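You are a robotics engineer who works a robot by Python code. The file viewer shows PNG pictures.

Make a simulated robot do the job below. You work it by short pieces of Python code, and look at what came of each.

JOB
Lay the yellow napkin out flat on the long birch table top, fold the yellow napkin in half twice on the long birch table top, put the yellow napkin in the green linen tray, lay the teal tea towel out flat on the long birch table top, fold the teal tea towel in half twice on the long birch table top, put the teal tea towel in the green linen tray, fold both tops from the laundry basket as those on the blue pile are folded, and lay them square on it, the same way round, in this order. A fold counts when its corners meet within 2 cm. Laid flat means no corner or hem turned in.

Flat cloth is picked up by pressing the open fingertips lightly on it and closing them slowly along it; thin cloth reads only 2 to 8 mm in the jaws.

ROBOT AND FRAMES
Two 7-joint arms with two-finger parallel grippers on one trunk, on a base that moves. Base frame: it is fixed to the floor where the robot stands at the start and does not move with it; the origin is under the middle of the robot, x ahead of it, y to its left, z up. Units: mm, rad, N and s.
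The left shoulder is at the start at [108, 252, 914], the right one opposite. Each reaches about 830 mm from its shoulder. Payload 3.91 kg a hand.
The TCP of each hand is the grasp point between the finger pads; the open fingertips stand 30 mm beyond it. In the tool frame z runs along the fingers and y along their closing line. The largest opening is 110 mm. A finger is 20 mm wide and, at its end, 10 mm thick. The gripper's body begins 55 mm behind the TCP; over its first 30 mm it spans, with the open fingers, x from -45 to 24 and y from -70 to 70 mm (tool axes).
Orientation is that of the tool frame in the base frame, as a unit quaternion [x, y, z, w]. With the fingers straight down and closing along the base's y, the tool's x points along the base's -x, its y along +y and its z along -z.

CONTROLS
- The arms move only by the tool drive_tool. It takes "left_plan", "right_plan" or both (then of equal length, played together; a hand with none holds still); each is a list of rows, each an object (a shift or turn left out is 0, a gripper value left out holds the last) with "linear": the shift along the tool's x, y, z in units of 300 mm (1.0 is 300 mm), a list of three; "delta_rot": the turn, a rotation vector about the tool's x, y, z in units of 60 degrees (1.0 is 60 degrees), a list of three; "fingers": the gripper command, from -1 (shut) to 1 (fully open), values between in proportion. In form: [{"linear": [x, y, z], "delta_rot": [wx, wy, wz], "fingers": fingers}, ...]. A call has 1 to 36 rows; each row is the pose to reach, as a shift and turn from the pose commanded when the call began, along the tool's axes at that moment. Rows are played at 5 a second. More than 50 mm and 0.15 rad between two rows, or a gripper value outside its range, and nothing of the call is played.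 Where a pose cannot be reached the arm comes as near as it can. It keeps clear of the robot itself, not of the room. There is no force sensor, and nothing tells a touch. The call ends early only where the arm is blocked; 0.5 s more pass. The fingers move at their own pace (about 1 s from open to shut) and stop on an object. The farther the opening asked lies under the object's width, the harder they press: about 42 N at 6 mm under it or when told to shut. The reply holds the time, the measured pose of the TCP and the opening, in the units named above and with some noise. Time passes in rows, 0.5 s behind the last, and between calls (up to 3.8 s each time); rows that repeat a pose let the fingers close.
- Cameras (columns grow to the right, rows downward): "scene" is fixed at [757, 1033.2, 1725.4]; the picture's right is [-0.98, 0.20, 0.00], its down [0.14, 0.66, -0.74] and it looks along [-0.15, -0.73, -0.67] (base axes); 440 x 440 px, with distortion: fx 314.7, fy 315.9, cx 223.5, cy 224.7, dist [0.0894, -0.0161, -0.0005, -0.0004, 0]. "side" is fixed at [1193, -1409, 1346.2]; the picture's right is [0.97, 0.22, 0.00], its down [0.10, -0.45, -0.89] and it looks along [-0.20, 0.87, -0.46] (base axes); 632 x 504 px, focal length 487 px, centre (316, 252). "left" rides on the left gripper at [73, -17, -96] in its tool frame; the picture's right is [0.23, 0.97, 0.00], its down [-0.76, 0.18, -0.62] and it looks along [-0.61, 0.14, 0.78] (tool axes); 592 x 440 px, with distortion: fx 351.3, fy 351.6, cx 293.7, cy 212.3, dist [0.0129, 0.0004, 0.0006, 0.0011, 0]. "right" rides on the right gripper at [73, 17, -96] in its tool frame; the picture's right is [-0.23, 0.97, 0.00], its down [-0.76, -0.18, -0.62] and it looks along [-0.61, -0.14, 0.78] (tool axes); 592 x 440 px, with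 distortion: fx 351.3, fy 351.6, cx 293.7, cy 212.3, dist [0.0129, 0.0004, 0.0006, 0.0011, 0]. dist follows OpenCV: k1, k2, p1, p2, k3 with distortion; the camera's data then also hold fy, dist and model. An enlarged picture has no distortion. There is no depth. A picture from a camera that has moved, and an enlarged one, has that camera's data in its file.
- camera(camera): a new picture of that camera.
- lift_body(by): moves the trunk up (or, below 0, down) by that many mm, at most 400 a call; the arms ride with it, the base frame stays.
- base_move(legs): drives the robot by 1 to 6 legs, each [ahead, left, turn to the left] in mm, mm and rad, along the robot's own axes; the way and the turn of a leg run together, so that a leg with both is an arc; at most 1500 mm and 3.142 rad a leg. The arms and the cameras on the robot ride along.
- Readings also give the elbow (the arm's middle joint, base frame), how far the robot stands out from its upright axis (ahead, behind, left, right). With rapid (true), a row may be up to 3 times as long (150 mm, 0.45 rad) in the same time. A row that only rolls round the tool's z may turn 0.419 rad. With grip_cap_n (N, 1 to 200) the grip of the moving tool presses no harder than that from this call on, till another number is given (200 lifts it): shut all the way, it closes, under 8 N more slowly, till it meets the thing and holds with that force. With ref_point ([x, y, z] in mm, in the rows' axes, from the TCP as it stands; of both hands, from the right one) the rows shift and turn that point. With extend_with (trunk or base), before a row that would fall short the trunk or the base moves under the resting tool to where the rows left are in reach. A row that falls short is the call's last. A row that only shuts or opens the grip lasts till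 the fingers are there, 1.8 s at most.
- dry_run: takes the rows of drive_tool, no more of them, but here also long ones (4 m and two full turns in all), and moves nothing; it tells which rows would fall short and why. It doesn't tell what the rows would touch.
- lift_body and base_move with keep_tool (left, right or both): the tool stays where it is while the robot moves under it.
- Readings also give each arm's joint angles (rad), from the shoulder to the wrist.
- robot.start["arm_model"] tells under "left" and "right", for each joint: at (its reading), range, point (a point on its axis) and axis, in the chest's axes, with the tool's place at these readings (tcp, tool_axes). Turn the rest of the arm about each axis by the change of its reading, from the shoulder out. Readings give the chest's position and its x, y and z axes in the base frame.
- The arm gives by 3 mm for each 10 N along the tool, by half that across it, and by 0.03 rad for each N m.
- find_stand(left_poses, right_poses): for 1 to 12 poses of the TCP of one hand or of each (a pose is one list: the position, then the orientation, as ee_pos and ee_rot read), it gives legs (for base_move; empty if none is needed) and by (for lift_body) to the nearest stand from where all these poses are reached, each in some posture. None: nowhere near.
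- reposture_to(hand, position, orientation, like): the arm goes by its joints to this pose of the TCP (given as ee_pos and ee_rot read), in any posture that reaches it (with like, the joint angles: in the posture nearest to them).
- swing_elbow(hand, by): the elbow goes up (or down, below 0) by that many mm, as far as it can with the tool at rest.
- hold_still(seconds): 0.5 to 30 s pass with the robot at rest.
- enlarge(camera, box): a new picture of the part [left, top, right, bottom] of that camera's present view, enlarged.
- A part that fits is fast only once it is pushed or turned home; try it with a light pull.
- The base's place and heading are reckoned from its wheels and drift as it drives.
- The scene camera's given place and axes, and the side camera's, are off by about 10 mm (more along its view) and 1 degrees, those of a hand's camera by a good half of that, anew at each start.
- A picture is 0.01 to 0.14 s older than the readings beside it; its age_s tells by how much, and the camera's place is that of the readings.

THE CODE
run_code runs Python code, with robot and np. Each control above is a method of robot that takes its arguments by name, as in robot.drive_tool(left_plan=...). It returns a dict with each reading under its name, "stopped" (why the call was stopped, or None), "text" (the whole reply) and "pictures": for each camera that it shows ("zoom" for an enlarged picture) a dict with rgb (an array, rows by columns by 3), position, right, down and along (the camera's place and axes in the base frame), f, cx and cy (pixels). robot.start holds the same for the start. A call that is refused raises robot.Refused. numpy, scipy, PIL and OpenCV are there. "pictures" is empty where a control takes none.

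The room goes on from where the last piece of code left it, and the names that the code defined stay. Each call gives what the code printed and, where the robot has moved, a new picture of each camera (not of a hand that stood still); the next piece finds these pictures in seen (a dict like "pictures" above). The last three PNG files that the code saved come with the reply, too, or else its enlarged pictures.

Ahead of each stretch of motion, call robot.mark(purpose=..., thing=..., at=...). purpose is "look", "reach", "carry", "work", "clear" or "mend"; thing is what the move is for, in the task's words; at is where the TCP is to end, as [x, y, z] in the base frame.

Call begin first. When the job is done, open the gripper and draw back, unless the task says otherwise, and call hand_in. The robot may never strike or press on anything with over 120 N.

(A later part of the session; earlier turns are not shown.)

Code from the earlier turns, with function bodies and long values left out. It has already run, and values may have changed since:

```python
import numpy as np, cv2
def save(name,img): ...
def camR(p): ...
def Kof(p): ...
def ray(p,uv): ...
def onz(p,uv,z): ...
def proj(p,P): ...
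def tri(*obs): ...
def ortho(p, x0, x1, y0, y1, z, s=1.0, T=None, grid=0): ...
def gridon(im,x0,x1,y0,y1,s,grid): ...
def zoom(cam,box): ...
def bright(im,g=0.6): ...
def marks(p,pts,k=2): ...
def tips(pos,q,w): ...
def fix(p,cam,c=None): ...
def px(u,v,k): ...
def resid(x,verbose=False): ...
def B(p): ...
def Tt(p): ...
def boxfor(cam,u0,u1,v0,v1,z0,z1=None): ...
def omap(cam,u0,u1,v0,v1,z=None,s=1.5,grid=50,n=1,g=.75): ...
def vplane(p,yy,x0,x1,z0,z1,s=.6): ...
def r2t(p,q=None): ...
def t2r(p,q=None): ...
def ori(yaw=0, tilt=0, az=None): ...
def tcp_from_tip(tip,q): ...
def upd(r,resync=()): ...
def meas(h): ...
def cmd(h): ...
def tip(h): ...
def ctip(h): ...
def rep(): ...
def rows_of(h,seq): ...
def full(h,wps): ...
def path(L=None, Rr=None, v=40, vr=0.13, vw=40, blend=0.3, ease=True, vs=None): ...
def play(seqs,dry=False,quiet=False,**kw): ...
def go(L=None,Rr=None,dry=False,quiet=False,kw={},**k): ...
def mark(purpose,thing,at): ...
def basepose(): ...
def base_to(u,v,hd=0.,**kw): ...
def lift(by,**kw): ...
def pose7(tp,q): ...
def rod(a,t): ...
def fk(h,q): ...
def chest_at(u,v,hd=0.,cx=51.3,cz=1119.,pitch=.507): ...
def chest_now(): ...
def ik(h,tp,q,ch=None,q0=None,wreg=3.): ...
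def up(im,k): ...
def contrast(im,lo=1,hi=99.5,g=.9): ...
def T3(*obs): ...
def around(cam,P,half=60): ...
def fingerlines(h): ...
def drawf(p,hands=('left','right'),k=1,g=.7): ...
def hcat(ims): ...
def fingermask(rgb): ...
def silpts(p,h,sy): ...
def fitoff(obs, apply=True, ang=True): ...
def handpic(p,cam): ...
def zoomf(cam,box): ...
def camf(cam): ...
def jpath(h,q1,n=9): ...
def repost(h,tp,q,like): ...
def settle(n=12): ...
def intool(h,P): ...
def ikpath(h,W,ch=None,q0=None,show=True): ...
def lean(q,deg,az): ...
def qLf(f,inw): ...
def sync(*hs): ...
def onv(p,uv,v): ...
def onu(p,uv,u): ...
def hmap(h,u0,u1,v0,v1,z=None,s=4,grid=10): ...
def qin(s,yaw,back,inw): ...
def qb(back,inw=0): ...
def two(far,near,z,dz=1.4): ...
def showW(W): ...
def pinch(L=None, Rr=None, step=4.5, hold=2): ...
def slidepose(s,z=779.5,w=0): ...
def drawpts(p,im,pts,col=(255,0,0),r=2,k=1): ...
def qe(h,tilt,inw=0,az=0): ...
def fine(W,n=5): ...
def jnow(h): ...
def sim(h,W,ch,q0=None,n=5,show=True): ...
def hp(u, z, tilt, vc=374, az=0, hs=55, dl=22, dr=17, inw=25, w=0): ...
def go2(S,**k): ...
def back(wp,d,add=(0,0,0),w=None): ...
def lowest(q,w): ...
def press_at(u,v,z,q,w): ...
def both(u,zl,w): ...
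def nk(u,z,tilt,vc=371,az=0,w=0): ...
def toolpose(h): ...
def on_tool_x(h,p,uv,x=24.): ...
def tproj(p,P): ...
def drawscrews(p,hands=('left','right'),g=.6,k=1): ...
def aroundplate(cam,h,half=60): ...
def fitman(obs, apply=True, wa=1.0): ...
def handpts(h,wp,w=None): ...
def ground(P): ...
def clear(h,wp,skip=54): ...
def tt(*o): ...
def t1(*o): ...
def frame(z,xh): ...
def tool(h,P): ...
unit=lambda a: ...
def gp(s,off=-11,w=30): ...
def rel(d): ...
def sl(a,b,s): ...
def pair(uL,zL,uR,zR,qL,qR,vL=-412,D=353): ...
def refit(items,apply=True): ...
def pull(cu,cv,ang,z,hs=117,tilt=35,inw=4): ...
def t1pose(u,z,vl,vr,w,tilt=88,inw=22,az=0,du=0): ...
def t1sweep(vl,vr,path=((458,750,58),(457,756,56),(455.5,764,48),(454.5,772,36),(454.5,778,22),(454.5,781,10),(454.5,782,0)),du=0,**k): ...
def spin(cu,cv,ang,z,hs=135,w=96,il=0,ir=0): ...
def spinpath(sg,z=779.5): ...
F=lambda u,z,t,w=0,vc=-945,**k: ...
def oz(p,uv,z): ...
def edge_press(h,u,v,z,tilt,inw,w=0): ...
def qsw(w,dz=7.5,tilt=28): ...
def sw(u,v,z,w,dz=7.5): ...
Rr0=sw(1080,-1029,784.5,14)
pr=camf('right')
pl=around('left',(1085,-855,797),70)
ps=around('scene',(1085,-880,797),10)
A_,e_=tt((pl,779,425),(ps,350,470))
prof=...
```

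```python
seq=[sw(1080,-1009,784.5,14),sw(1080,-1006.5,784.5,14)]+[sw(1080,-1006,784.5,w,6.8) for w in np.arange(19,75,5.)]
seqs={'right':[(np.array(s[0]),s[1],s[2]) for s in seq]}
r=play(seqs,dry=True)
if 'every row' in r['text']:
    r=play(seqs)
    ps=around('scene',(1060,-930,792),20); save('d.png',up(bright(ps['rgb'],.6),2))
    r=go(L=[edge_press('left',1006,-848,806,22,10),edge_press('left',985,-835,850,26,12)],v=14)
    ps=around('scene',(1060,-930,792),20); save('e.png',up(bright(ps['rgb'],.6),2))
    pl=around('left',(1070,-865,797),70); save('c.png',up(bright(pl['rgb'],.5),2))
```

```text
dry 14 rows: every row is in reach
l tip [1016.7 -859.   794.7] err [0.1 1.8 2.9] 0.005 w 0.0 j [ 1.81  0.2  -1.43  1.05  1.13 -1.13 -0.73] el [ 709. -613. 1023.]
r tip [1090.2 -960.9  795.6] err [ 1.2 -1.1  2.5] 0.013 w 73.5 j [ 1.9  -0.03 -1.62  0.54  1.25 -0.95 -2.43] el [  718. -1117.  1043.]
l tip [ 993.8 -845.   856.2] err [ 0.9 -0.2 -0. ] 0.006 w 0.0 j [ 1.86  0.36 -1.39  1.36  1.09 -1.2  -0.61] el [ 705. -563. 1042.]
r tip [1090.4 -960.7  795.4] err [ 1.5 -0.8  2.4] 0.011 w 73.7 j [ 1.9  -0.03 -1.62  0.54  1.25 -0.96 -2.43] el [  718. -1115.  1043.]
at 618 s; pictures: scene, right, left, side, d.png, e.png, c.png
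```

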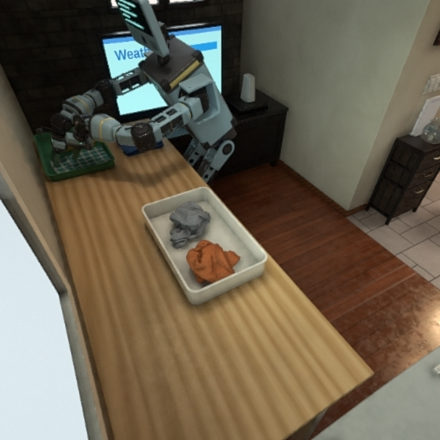

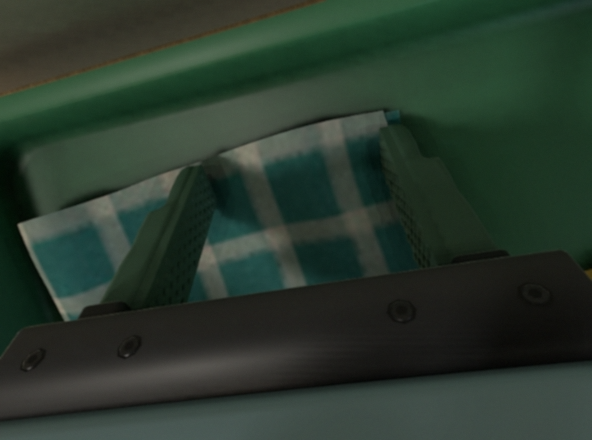

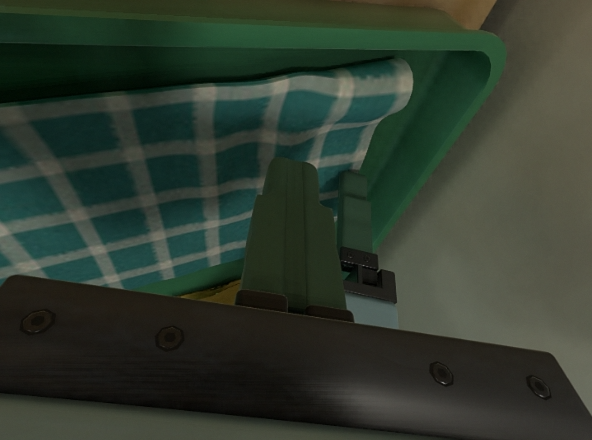

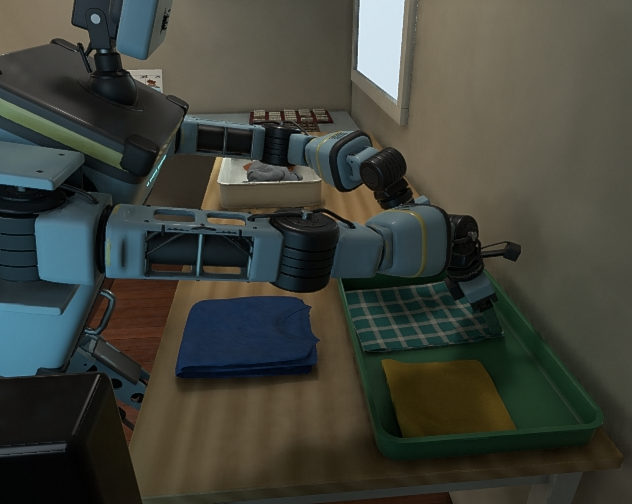

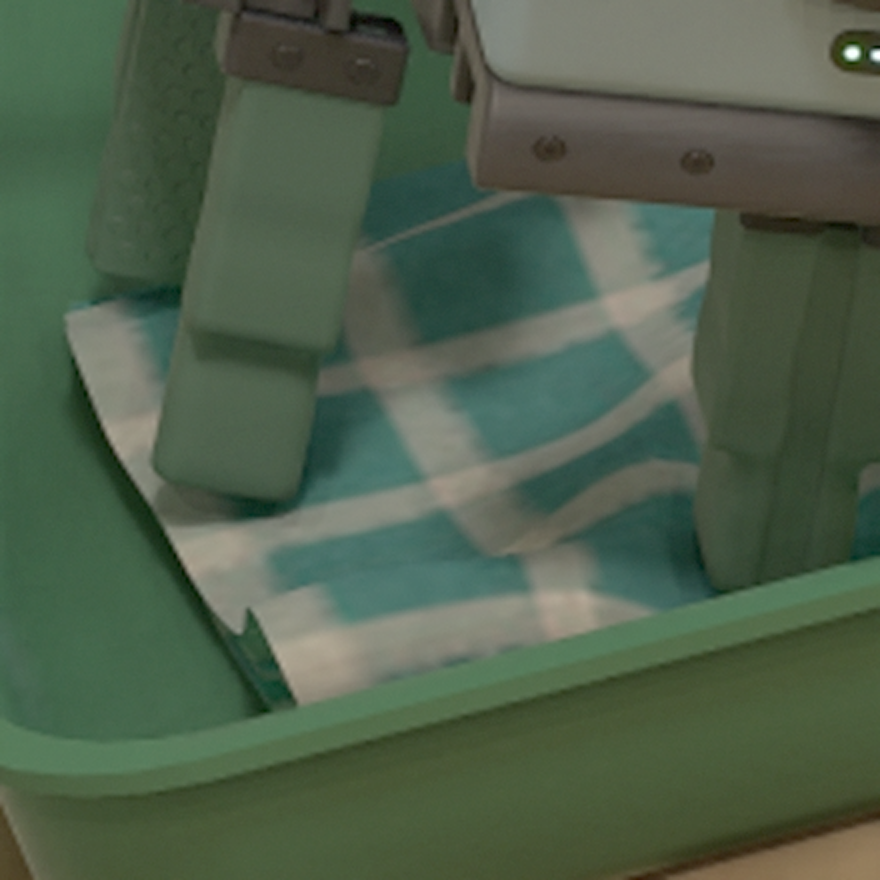

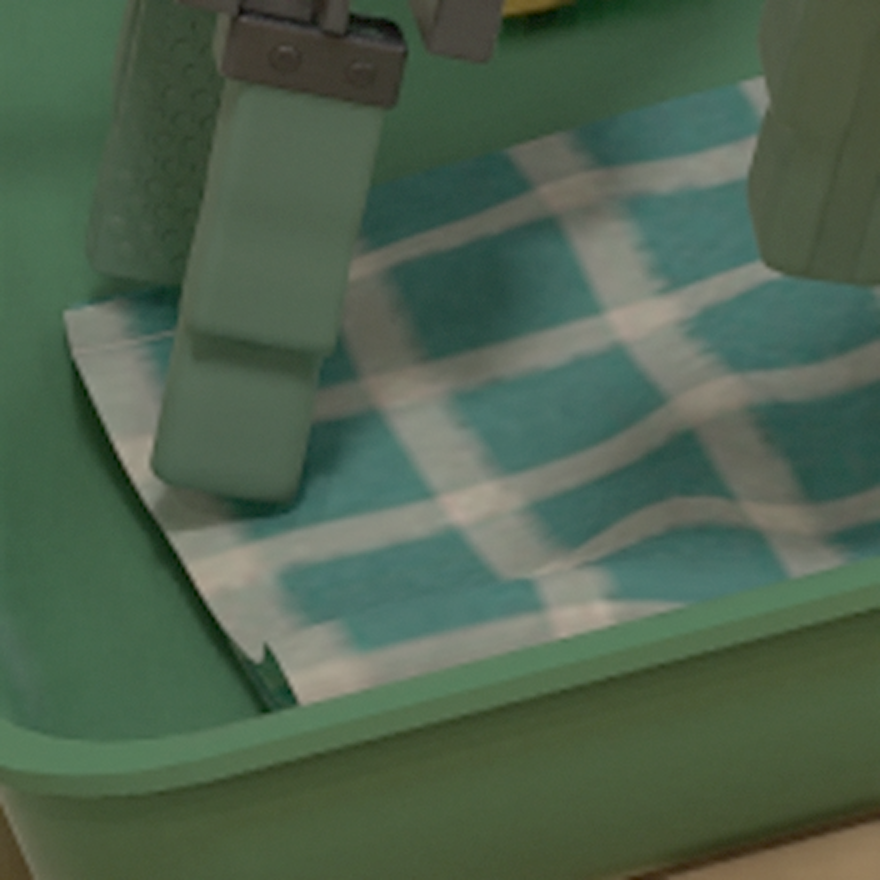

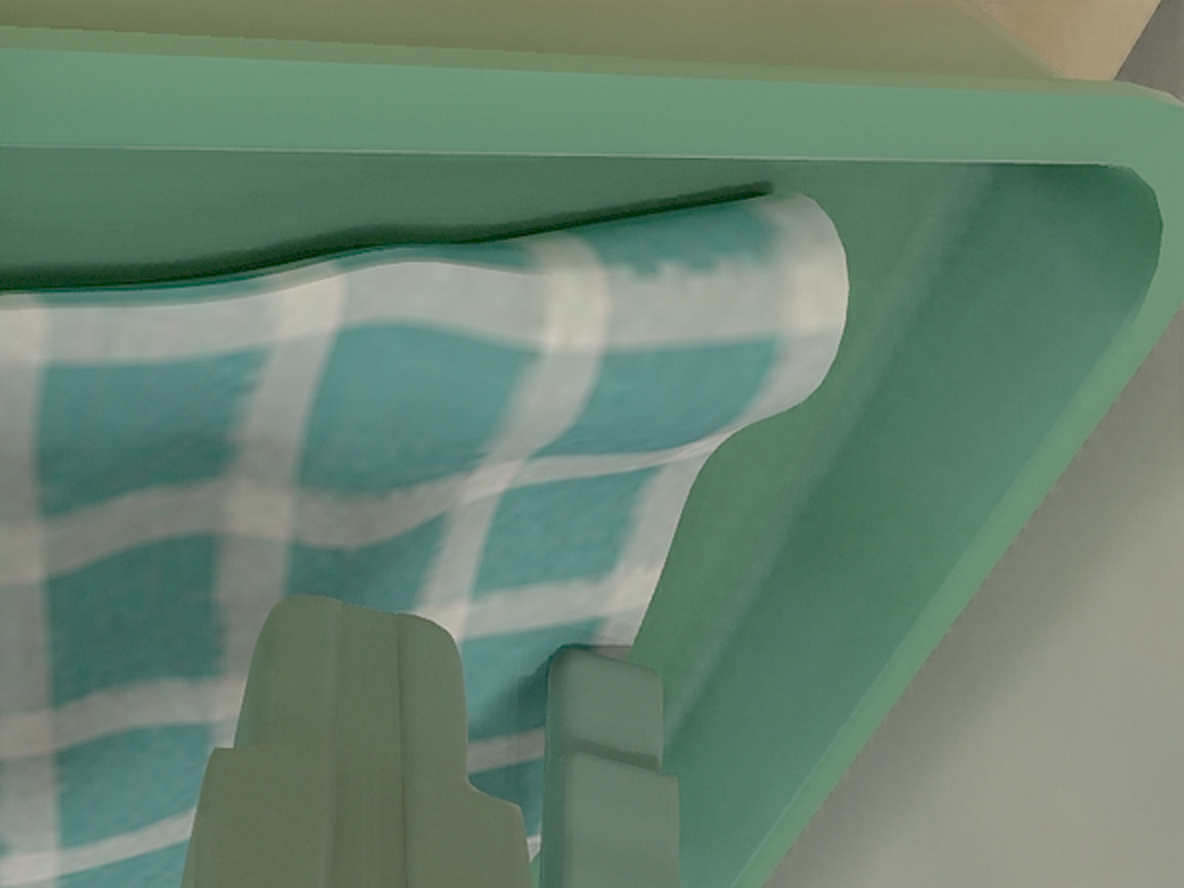

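```python
mark('clear','teal tea towel',(1075,-965,835))
r=go(Rr=[sw(1079,-1006,800,74,6.8),sw(1066,-1008,828,74,6.8)],v=12)
ps=around('scene',(1075,-915,792),16); save('e.png',up(bright(ps['rgb'],.6),2))
pl=around('left',(1070,-865,797),70); save('c.png',up(bright(pl['rgb'],.5),2))
pz=around('side',(1070,-1005,790),30); save('d.png',up(bright(pz['rgb'],.6),2))
```

```text
l tip [ 994.7 -844.9  855.2] err [ 1.8 -0.1 -0.9] 0.007 w 0.0 j [ 1.87  0.36 -1.41  1.36  1.11 -1.18 -0.6 ] el [ 703. -561. 1044.]
r tip [1077.4 -962.7  836.8] err [ 2.5 -1.1  0.3] 0.003 w 73.6 j [ 1.99  0.09 -1.67  0.8   1.27 -1.02 -2.29] el [  726. -1156.  1073.]
at 619 s; pictures: scene, right, side, e.png, c.png, d.png
```

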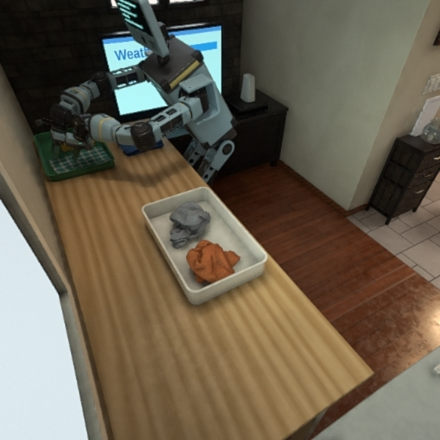

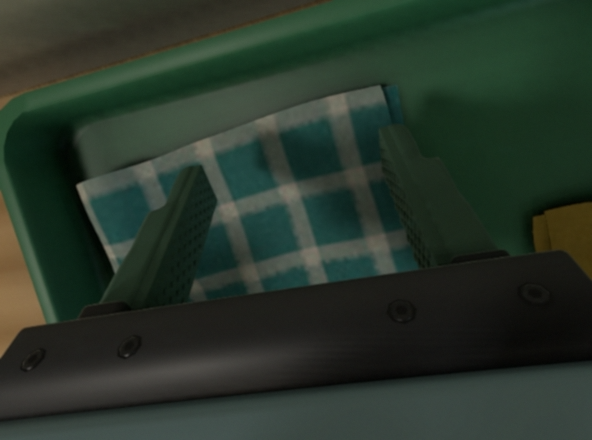

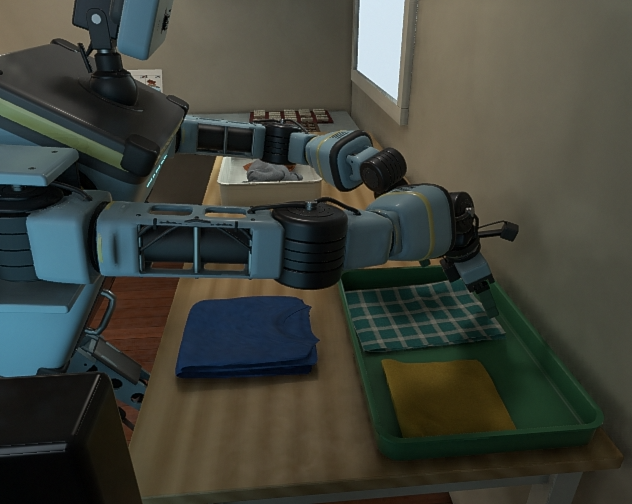

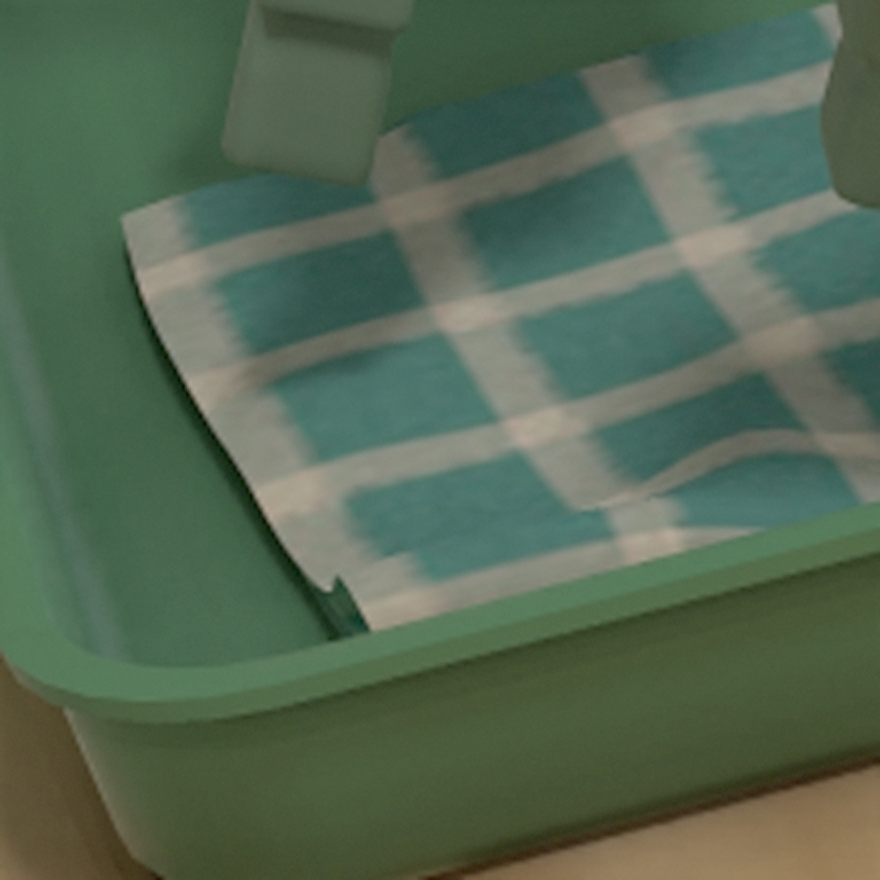

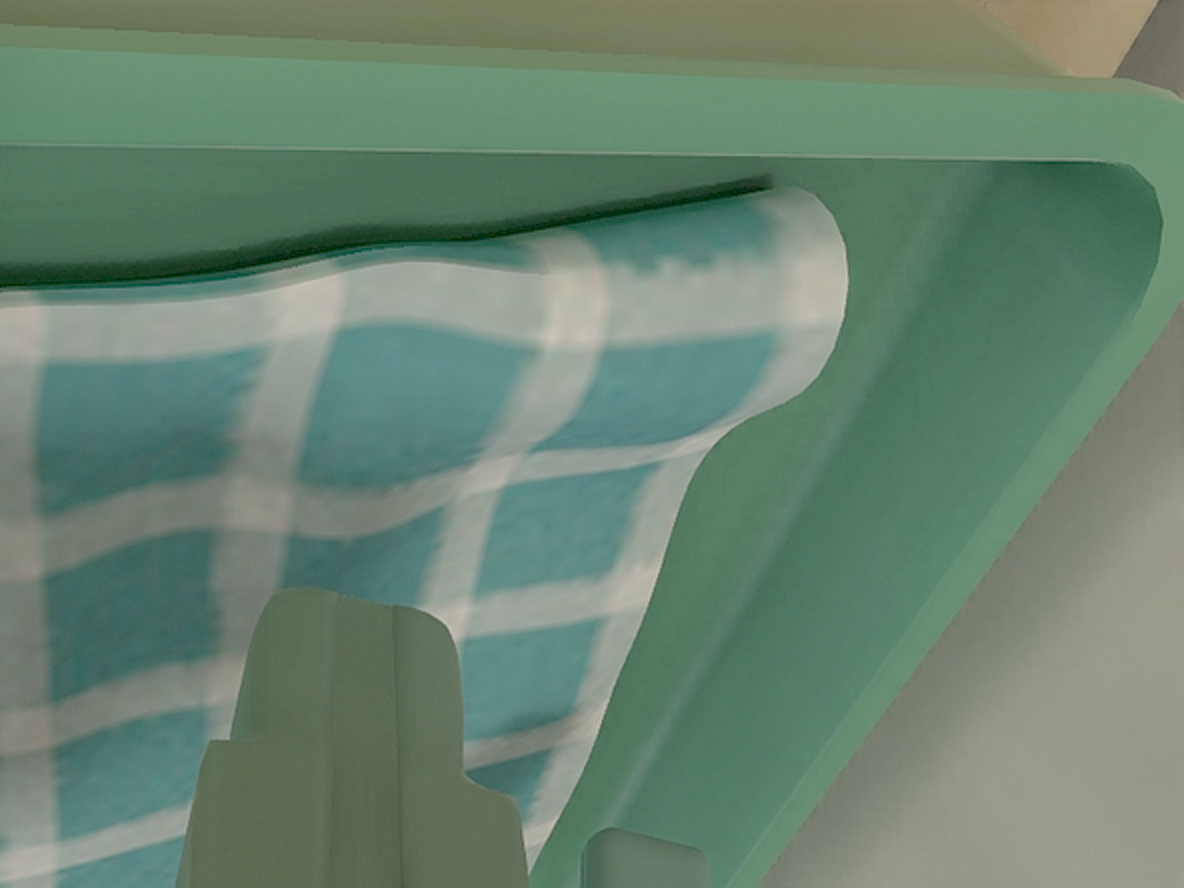

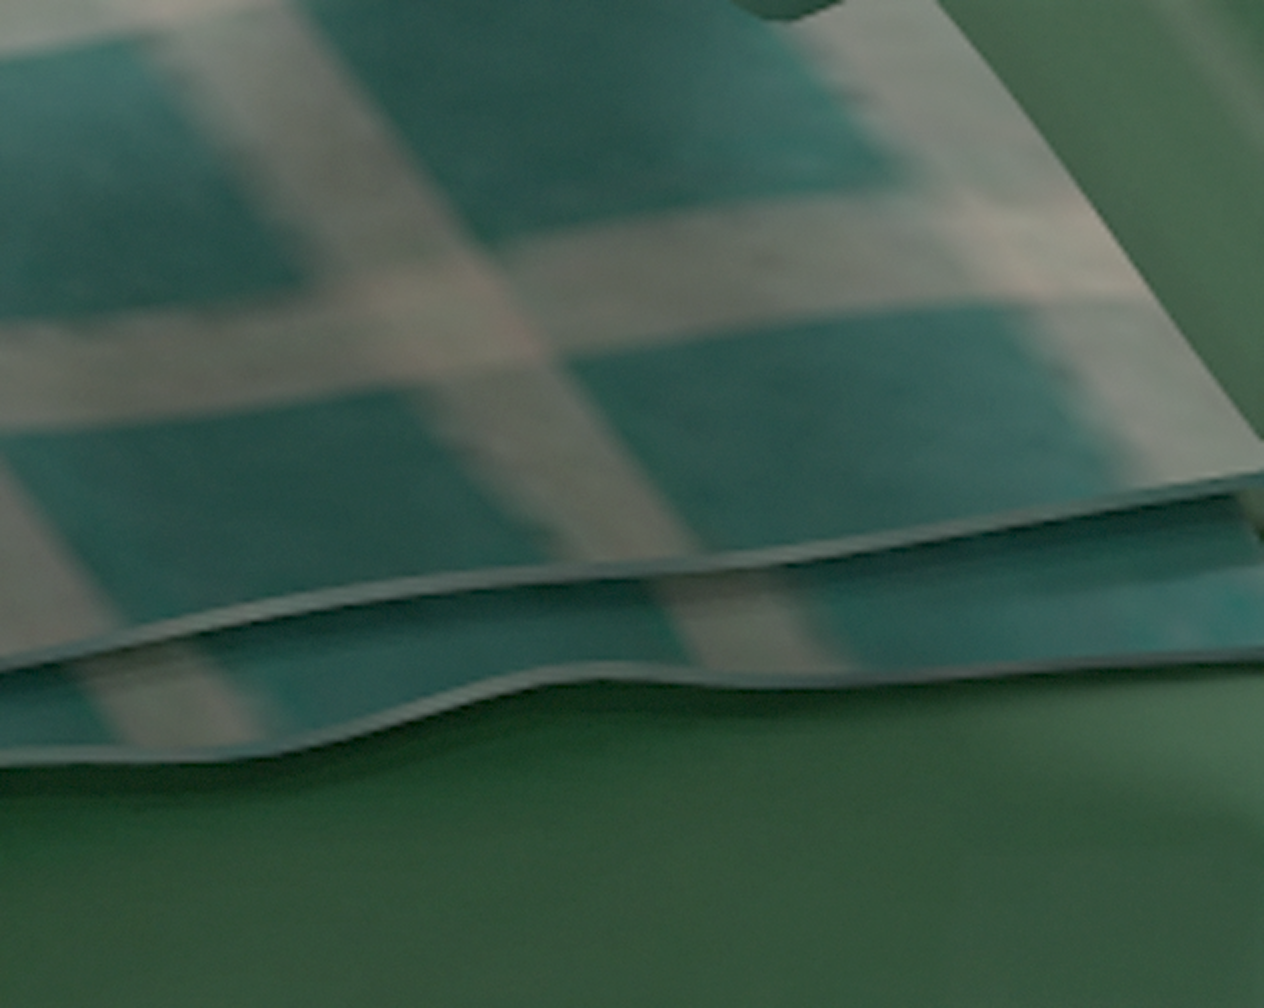

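```python
A_,e_=tt((pl,846,292),(ps,363,612)); print(A_,e_)
print('s3',tt((pl,650,587),(ps,255,497)),'s4',tt((pl,603,718),(ps,192,388)))
prof=[(770,190),(795,186),(818,197),(835,220),(845,250),(847,292),(838,340),(818,378),(790,400),(745,420),(710,450),(688,490),(668,540),(650,587)]
for u in (A_[0],A_[0]+3):
    P=np.array([onu(pl,(x/2,y/2),u) for x,y in prof]); print(u); print(np.round(P[:,1:],1).T, np.round(np.cumsum(np.linalg.norm(np.diff(P,axis=0),axis=1)),1))
pr=camf('right')
print('L1c',tt((ps,121,217),(pr,760,170)))
print('L2c',oz(pr,(398,84),787), 'L2 side',oz(pz,(1200/2,657/2),787))
```

```text
[1091.4 -830.8  811.3] [1.3 1.3]
s3 (array([1102.6, -905.9,  792.8]), array([1., 1.])) s4 (array([1106.6, -942.9,  793.9]), array([0.9, 0.9]))
1091.4
[[-828.  -824.9 -823.7 -824.3 -826.3 -830.4 -836.3 -842.7 -848.6 -857.
  -865.8 -874.5 -884.6 -894.5]
 [ 787.5  791.9  796.9  801.8  806.1  810.   812.8  812.9  810.2  804.
   800.2  799.8  800.8  802. ]] [ 5.4 10.5 15.5 20.2 25.9 32.4 38.8 45.3 55.7 65.3 74.  84.2 94.1]
1094.4
[[-829.7 -826.6 -825.3 -826.  -828.  -832.1 -838.2 -844.7 -850.7 -859.2
  -868.3 -877.1 -887.4 -897.5]
 [ 784.5  788.9  794.1  799.1  803.4  807.5  810.3  810.4  807.6  801.3
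   797.4  797.   798.1  799.3]] [ 5.4 10.7 15.8 20.5 26.3 33.  39.5 46.2 56.7 66.6 75.5 85.8 96. ]
L1c (array([ 1109.1, -1006.1,   793.5]), array([0.1, 0.1]))
L2c [ 1108.1 -1015.4   787. ] L2 side [ 1099.5 -1018.7   787. ]
at 619 s; pictures: none, as the robot has not moved
```

```python
qF=lean(ori(180),25,0); qN=lean(ori(0),22,0)
def lowp(u,v,z,q,w):  # lowest tip edge at height z, centred on v
    l=lowest(q,w); return (np.array([u-l[0],v,z-l[2]]),q,w)
mark('mend','teal tea towel',(1070,-860,830))
Rr=[lowp(1058,-945,800,qF,50),lowp(1058,-945,786.5,qF,50)]
l0=(ctip('left'),qe('left',26,12),0)
L=[((945,-835,880),sl(l0[1],qN,.3),15),((905,-845,880),sl(l0[1],qN,.6),30)]
r=go(L=L,Rr=Rr,dry=True,v=16)
if 'every row' in r['text']:
    r=go(L=L,Rr=Rr,v=16,quiet=True)
    L=[((895,-855,870),sl(l0[1],qN,.8),40),((892,-862,858),qN,50),((892,-868,845),qN,50)]
    Rr=[lowp(1061,-968,786.5,qF,50),lowp(1060,-962,815,qF,50),lowp(1058,-872,832,qF,50)]
    r=go(L=L[:1],Rr=Rr[:1],v=8,quiet=True)
    r=go(L=L[1:],Rr=Rr[1:],v=22)
    save('c.png',up(bright(camf('left')['rgb'],.5),2)); save('d.png',up(bright(camf('right')['rgb'],.5),2))
    save('e.png',up(bright(zoomf('scene',[35,125,125,190])['rgb'],.6),2))
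```

```text
dry 9 rows: every row is in reach
l tip [ 892.2 -866.8  846. ] err [0.5 1.3 1.1] 0.009 w 50.0 j [ 1.7   0.28 -1.25  1.66  0.85 -1.68  1.21] el [ 695. -586.  992.]
r tip [1068.6 -900.5  827.9] err [  1.5 -28.4  -8.3] 0.005 w 49.9 j [ 1.96 -0.28 -1.67  0.26  1.35 -1.08 -2.5 ] el [  699. -1032.  1063.]
at 625 s; pictures: scene, right, left, side, c.png, d.png, e.png
```

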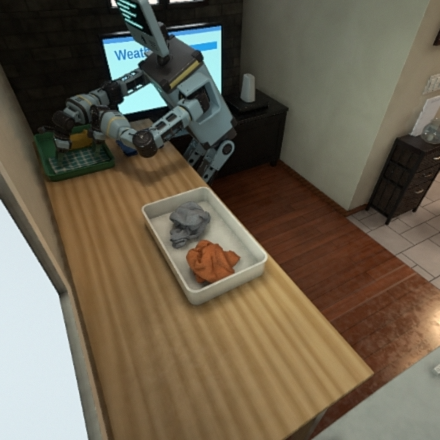

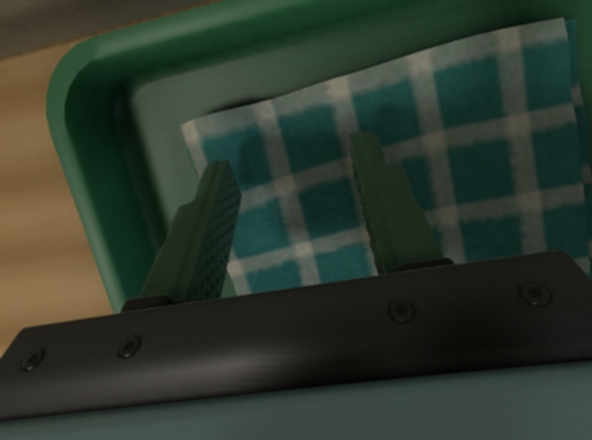

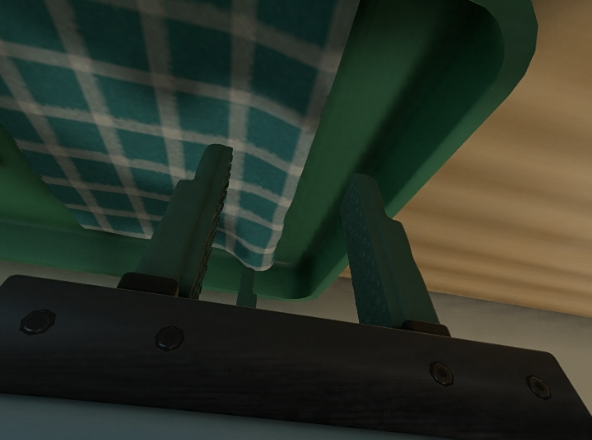

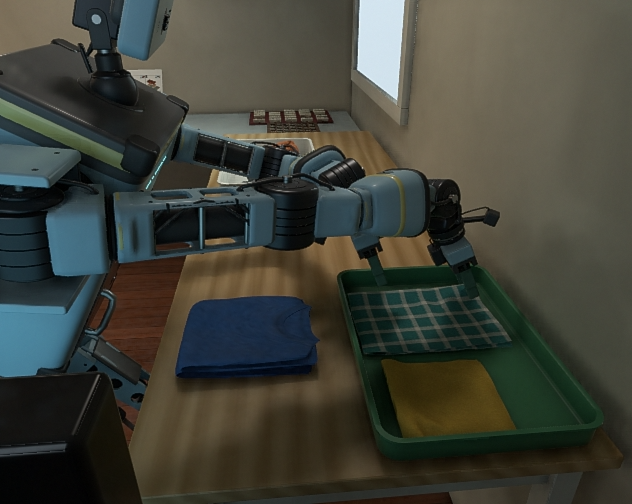

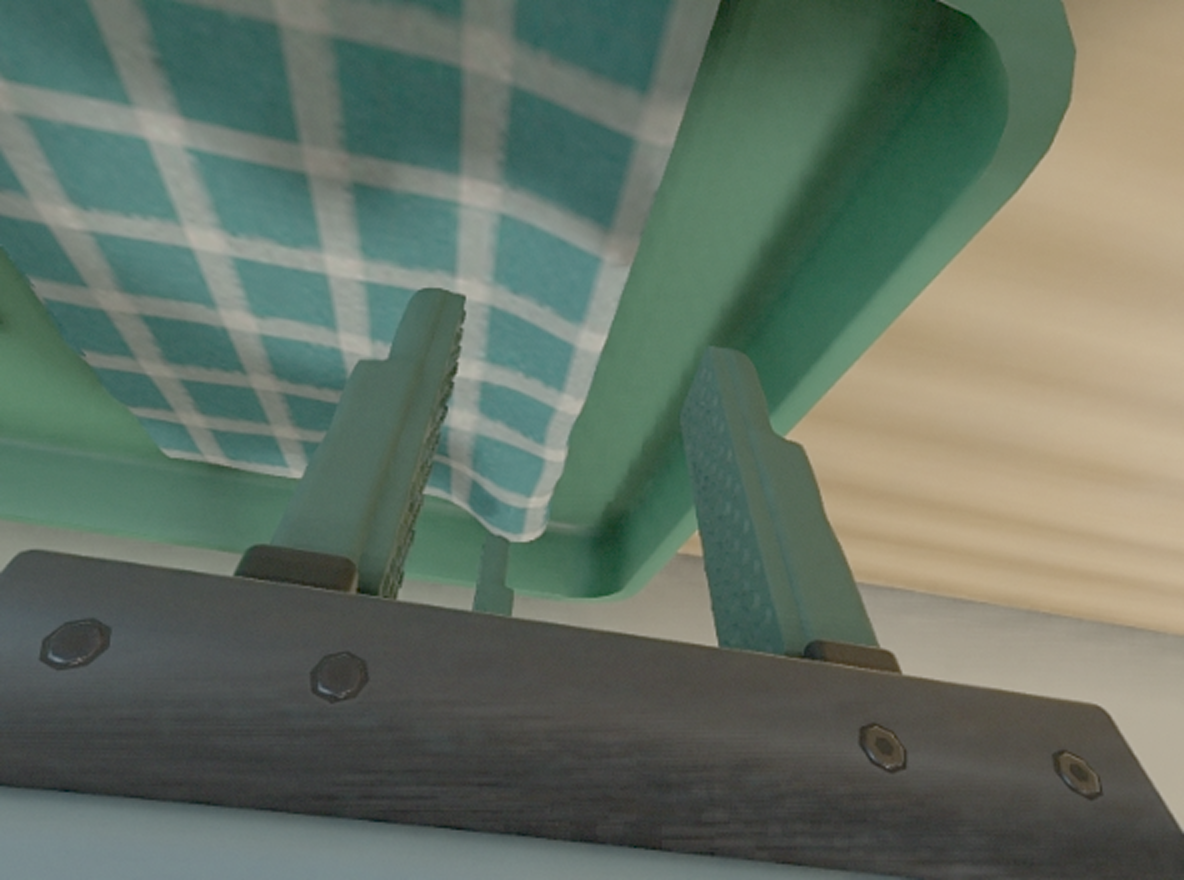

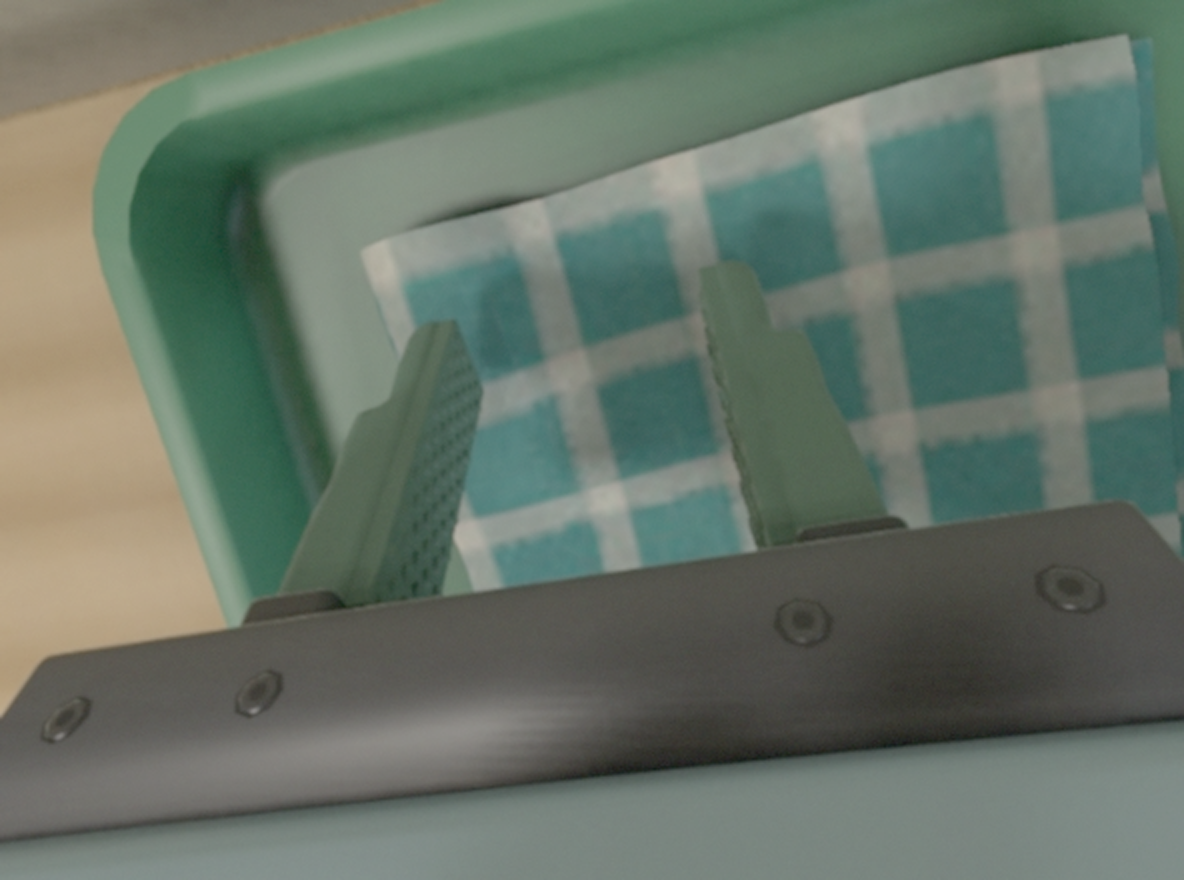

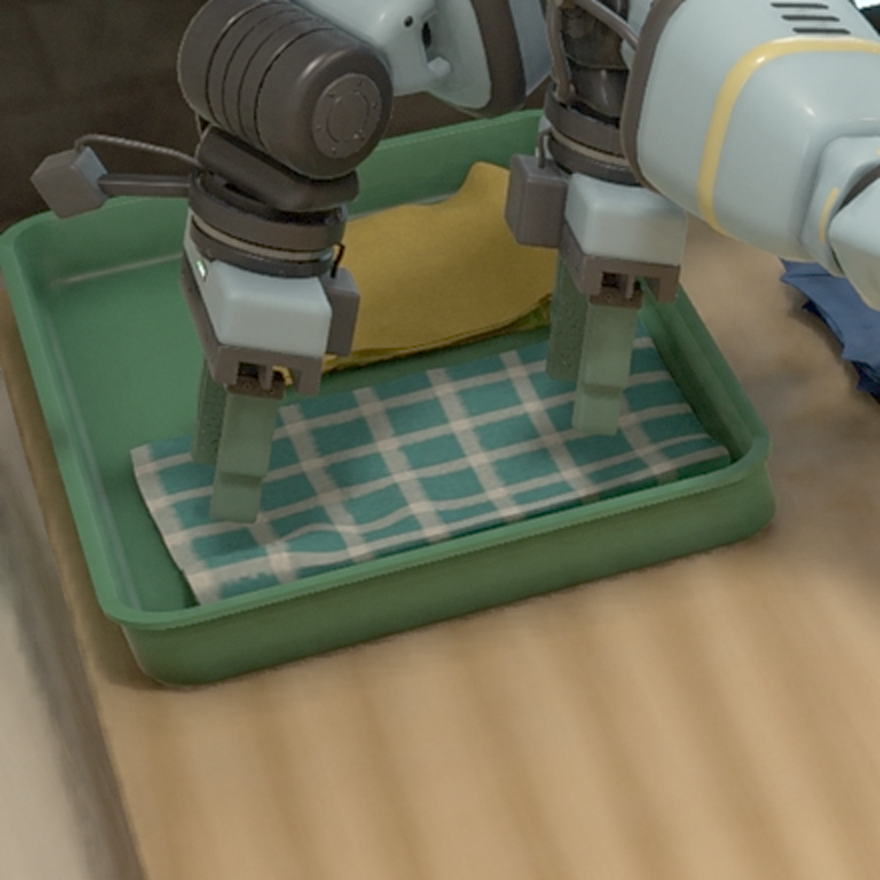

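```python
import inspect
print(rep())
```

```text
l tip [ 892.2 -866.8  846. ] err [0.5 1.3 1.1] 0.009 w 50.0 j [ 1.7   0.28 -1.25  1.66  0.85 -1.68  1.21] el [ 695. -586.  992.]
r tip [1068.6 -900.5  827.9] err [  1.5 -28.4  -8.3] 0.005 w 49.9 j [ 1.96 -0.28 -1.67  0.26  1.35 -1.08 -2.5 ] el [  699. -1032.  1063.]
None
at 625 s; pictures: none, as the robot has not moved
```

```python
a=around('side',(970,-940,795),190); b=around('scene',(970,-940,795),190)
l=camf('left'); r=camf('right')
save('a.png',hcat([up(bright(a['rgb']),1.0) if False else bright(a['rgb']),bright(b['rgb'])]))
save('b.png',hcat([bright(l['rgb']),bright(r['rgb'])]))
save('c.png',hcat([camf('side')['rgb'],camf('scene')['rgb']]))
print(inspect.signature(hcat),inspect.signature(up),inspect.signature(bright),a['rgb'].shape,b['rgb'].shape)
```

```text
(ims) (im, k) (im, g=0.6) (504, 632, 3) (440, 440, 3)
at 625 s; pictures: a.png, b.png, c.png
```

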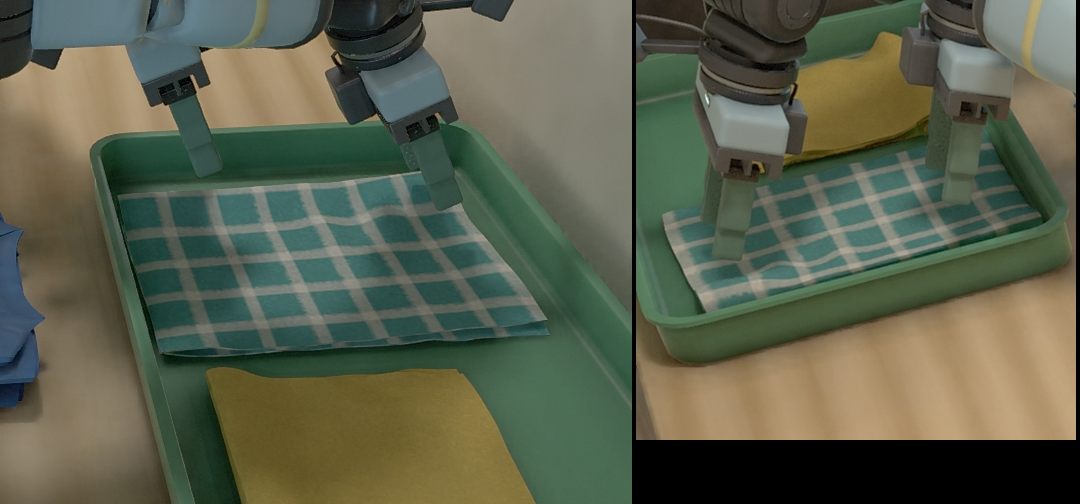

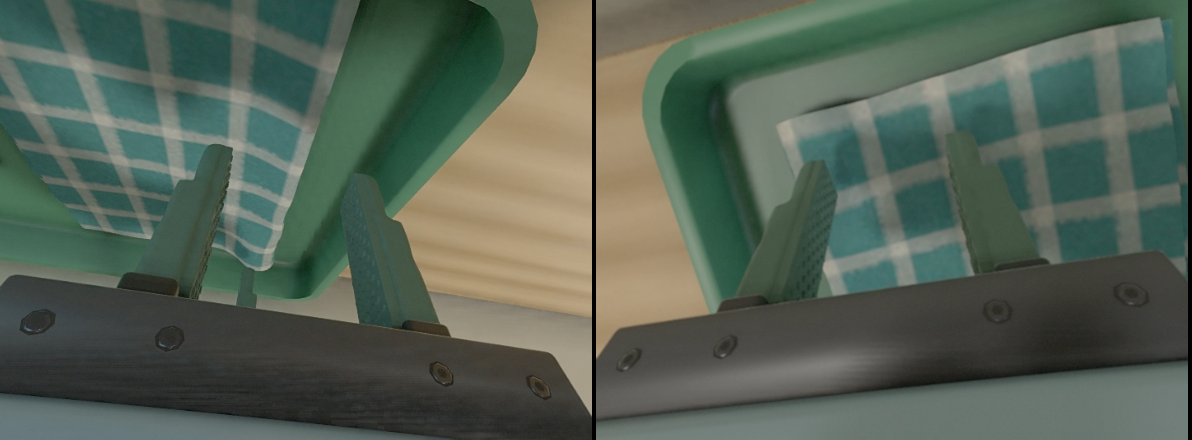

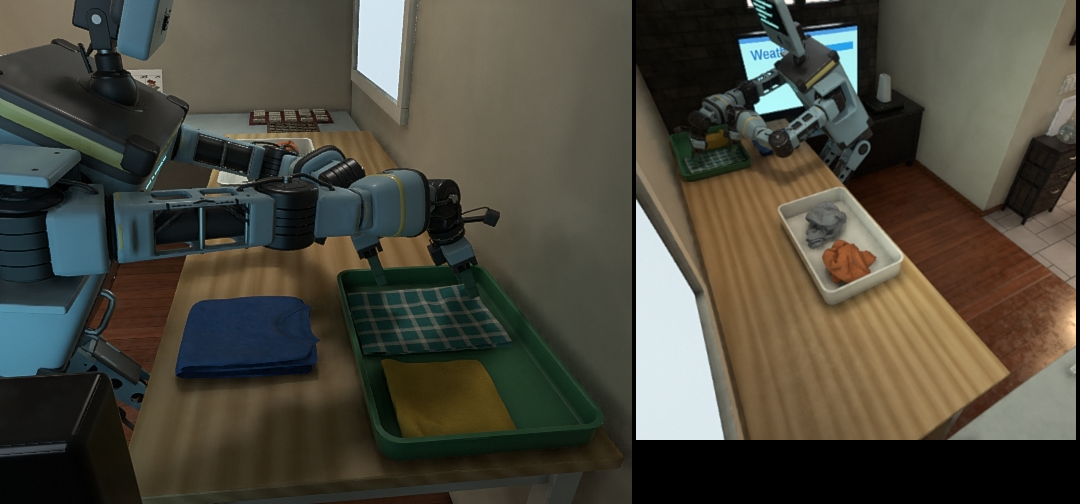

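```python
a=around('side',(1080,-1035,790),45); b=around('side',(860,-1040,790),45); c=around('scene',(1100,-960,795),90); d=around('side',(960,-1040,790),60)
save('a.png',hcat([bright(a['rgb']),bright(b['rgb'])]))
save('b.png',hcat([bright(d['rgb']),bright(c['rgb'])]))
print(basepose(), chest_now())
```

```text
(array([ 323.99490115, -905.75791474]), np.float64(0.009500893386484799)) (array([ 373.98169916, -906.22698285, 1115.7       ]), array([[ 8.71581173e-01, -7.51438417e-03,  4.90193628e-01],
       [ 6.53669803e-03,  9.99971766e-01,  3.70651305e-03],
       [-4.90207640e-01, -2.62792684e-05,  8.71605684e-01]]))
at 625 s; pictures: a.png, b.png
```

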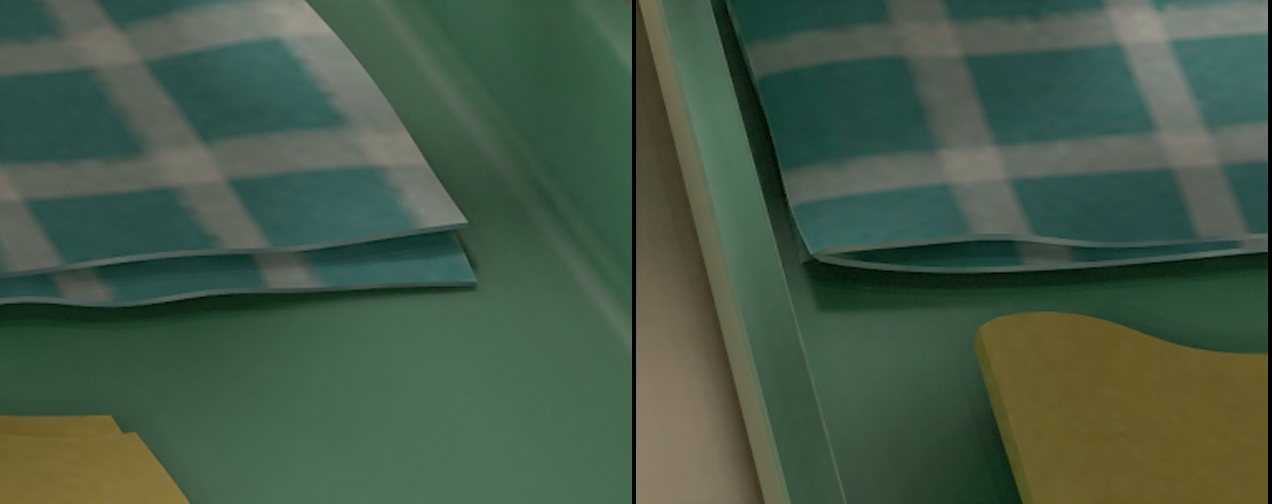

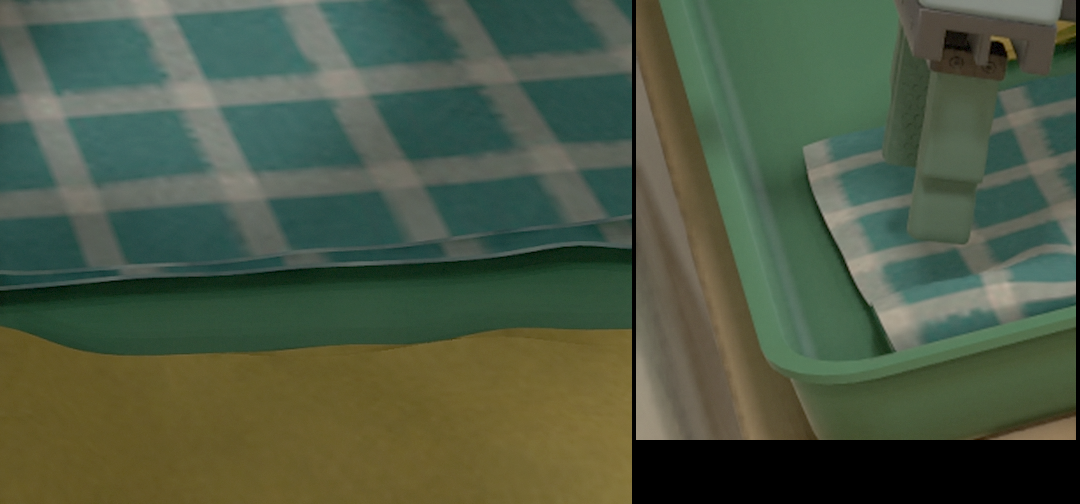

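```python
print(qF.as_quat(),qN.as_quat())
for bv in (-870,-850,-830,-810):
  for bu in (324,):
    ch=chest_at(bu,bv,0.0)
    WR=[((1068,-900,828),qF),((1060,-868,792),qF),((1060,-950,900),qF),((1060,-1035,965),qF),((1060,-850,797),qF)]
    WL=[((892,-867,846),qN),((885,-866,790),qN),((885,-950,900),qN),((885,-1035,965),qN),((885,-850,797),qN)]
    e1,r1=sim('right',WR,ch,show=False); e2,r2=sim('left',WL,ch,show=False)
    print(bv,round(e1,1),round(e2,1),'minj4',np.round(min(r[1][3] for r in r1[5:]),2),np.round(min(r[1][3] for r in r2),2),'minj2',np.round(min(r[1][1] for r in r1),2),np.round(min(r[1][1] for r in r2),2))
print(robot.start['arm_model']['left'].keys() if isinstance(robot.start['arm_model']['left'],dict) else '')
```

```text
[-9.76296007e-01  5.97808890e-17 -2.16439614e-01  1.32531040e-17] [0.         0.98162718 0.         0.190809  ]
-870 2.0 0.0 minj4 0.19 1.02 minj2 -0.34 -0.34
-850 0.0 4.5 minj4 0.45 0.95 minj2 -0.19 -0.35
-830 0.0 18.2 minj4 0.59 0.96 minj2 -0.09 -0.35
-810 0.0 31.9 minj4 0.69 0.97 minj2 -0.02 -0.35
dict_keys(['at', 'range', 'point', 'axis', 'slides', 'tcp', 'tool_axes'])
at 625 s; pictures: none, as the robot has not moved
```

```python
mark('mend','teal tea towel',(1060,-872,830))
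sync('left','right')
r=base_to(324,-857,0.0,keep_tool='both')
sync('left','right'); rep(); print(basepose())
za=aroundplate('side','right',70); zb=aroundplate('scene','left',30); zc=aroundplate('scene','right',30); zd=aroundplate('side','left',70)
save('a.png',hcat([bright(za['rgb']),bright(zd['rgb'])])); save('b.png',hcat([bright(zb['rgb']),bright(zc['rgb'])]))
```

```text
base (array([ 319.99021929, -859.41330854]), np.float64(0.0015008933864847918)) None
l tip [ 892.7 -865.5  846.2] err [0. 0. 0.] 0.000 w 50.0 j [ 1.71  0.16 -1.26  1.56  0.82 -1.69  1.24] el [ 705. -582.  993.]
r tip [1069.7 -899.8  828.5] err [0. 0. 0.] 0.000 w 49.9 j [ 1.99 -0.04 -1.69  0.64  1.29 -1.1  -2.36] el [  718. -1067.  1072.]
(array([ 319.99021929, -859.41330854]), np.float64(0.0015008933864847918))
at 627 s; pictures: scene, side, a.png, b.png
```

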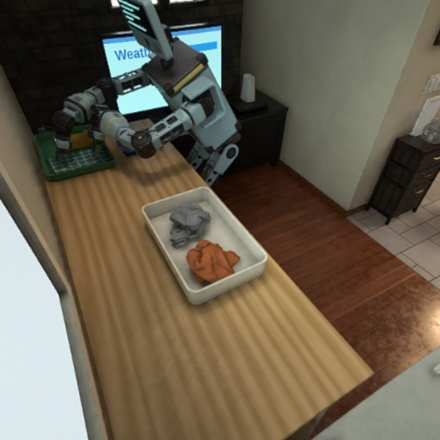

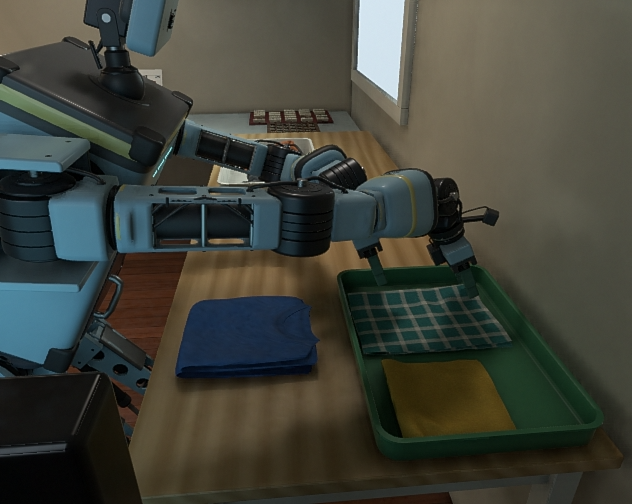

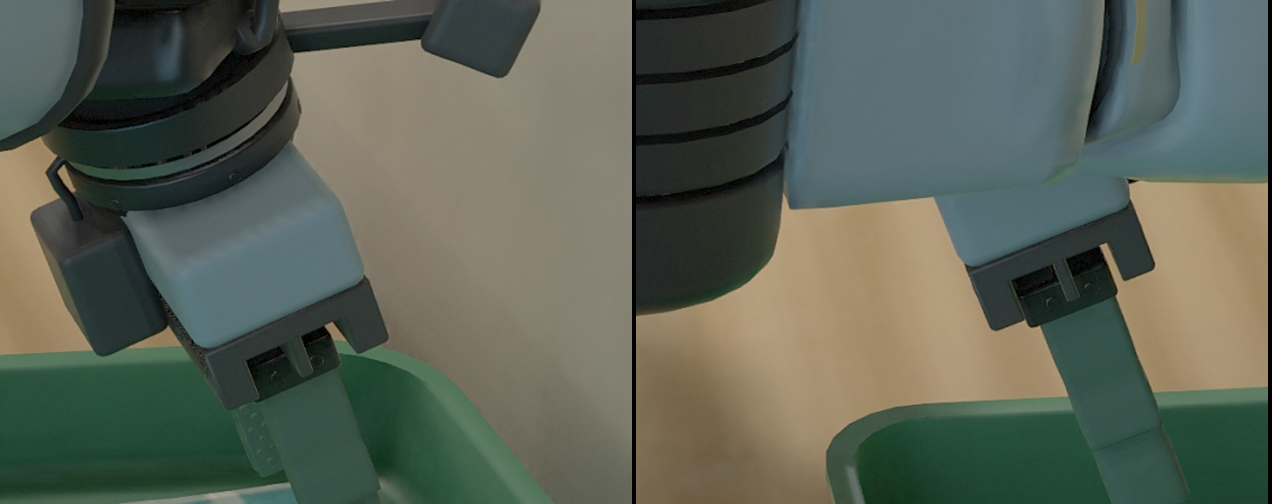

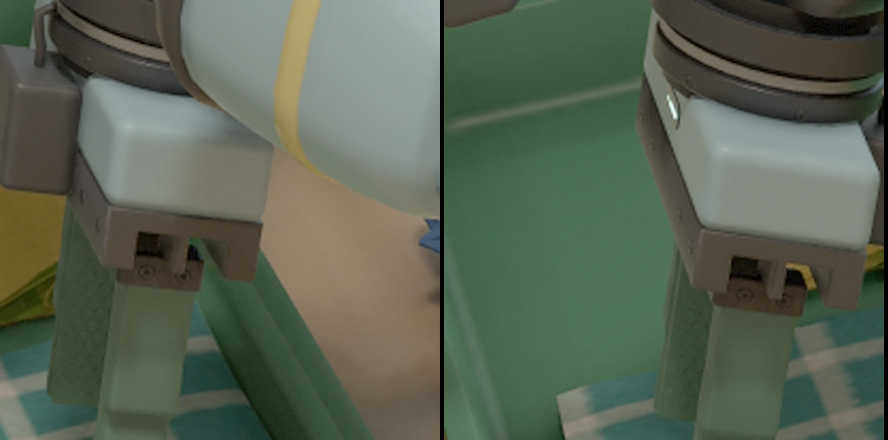

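```python
zr=around('right',(1075,-880,800),55); zs=around('side',(1060,-870,800),55); zc=around('scene',(1075,-870,800),50); zl=around('left',(1075,-870,800),50)
save('a.png',hcat([bright(zr['rgb']),bright(zs['rgb'])])); save('b.png',hcat([bright(zc['rgb']),bright(zl['rgb'])]))
zl2=around('left',(885,-880,795),55); zs2=around('side',(885,-870,795),55)
save('c.png',hcat([bright(zl2['rgb']),bright(zs2['rgb'])]))
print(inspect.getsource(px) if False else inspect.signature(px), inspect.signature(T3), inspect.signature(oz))
```

```text
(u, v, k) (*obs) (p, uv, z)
at 627 s; pictures: a.png, b.png, c.png
```

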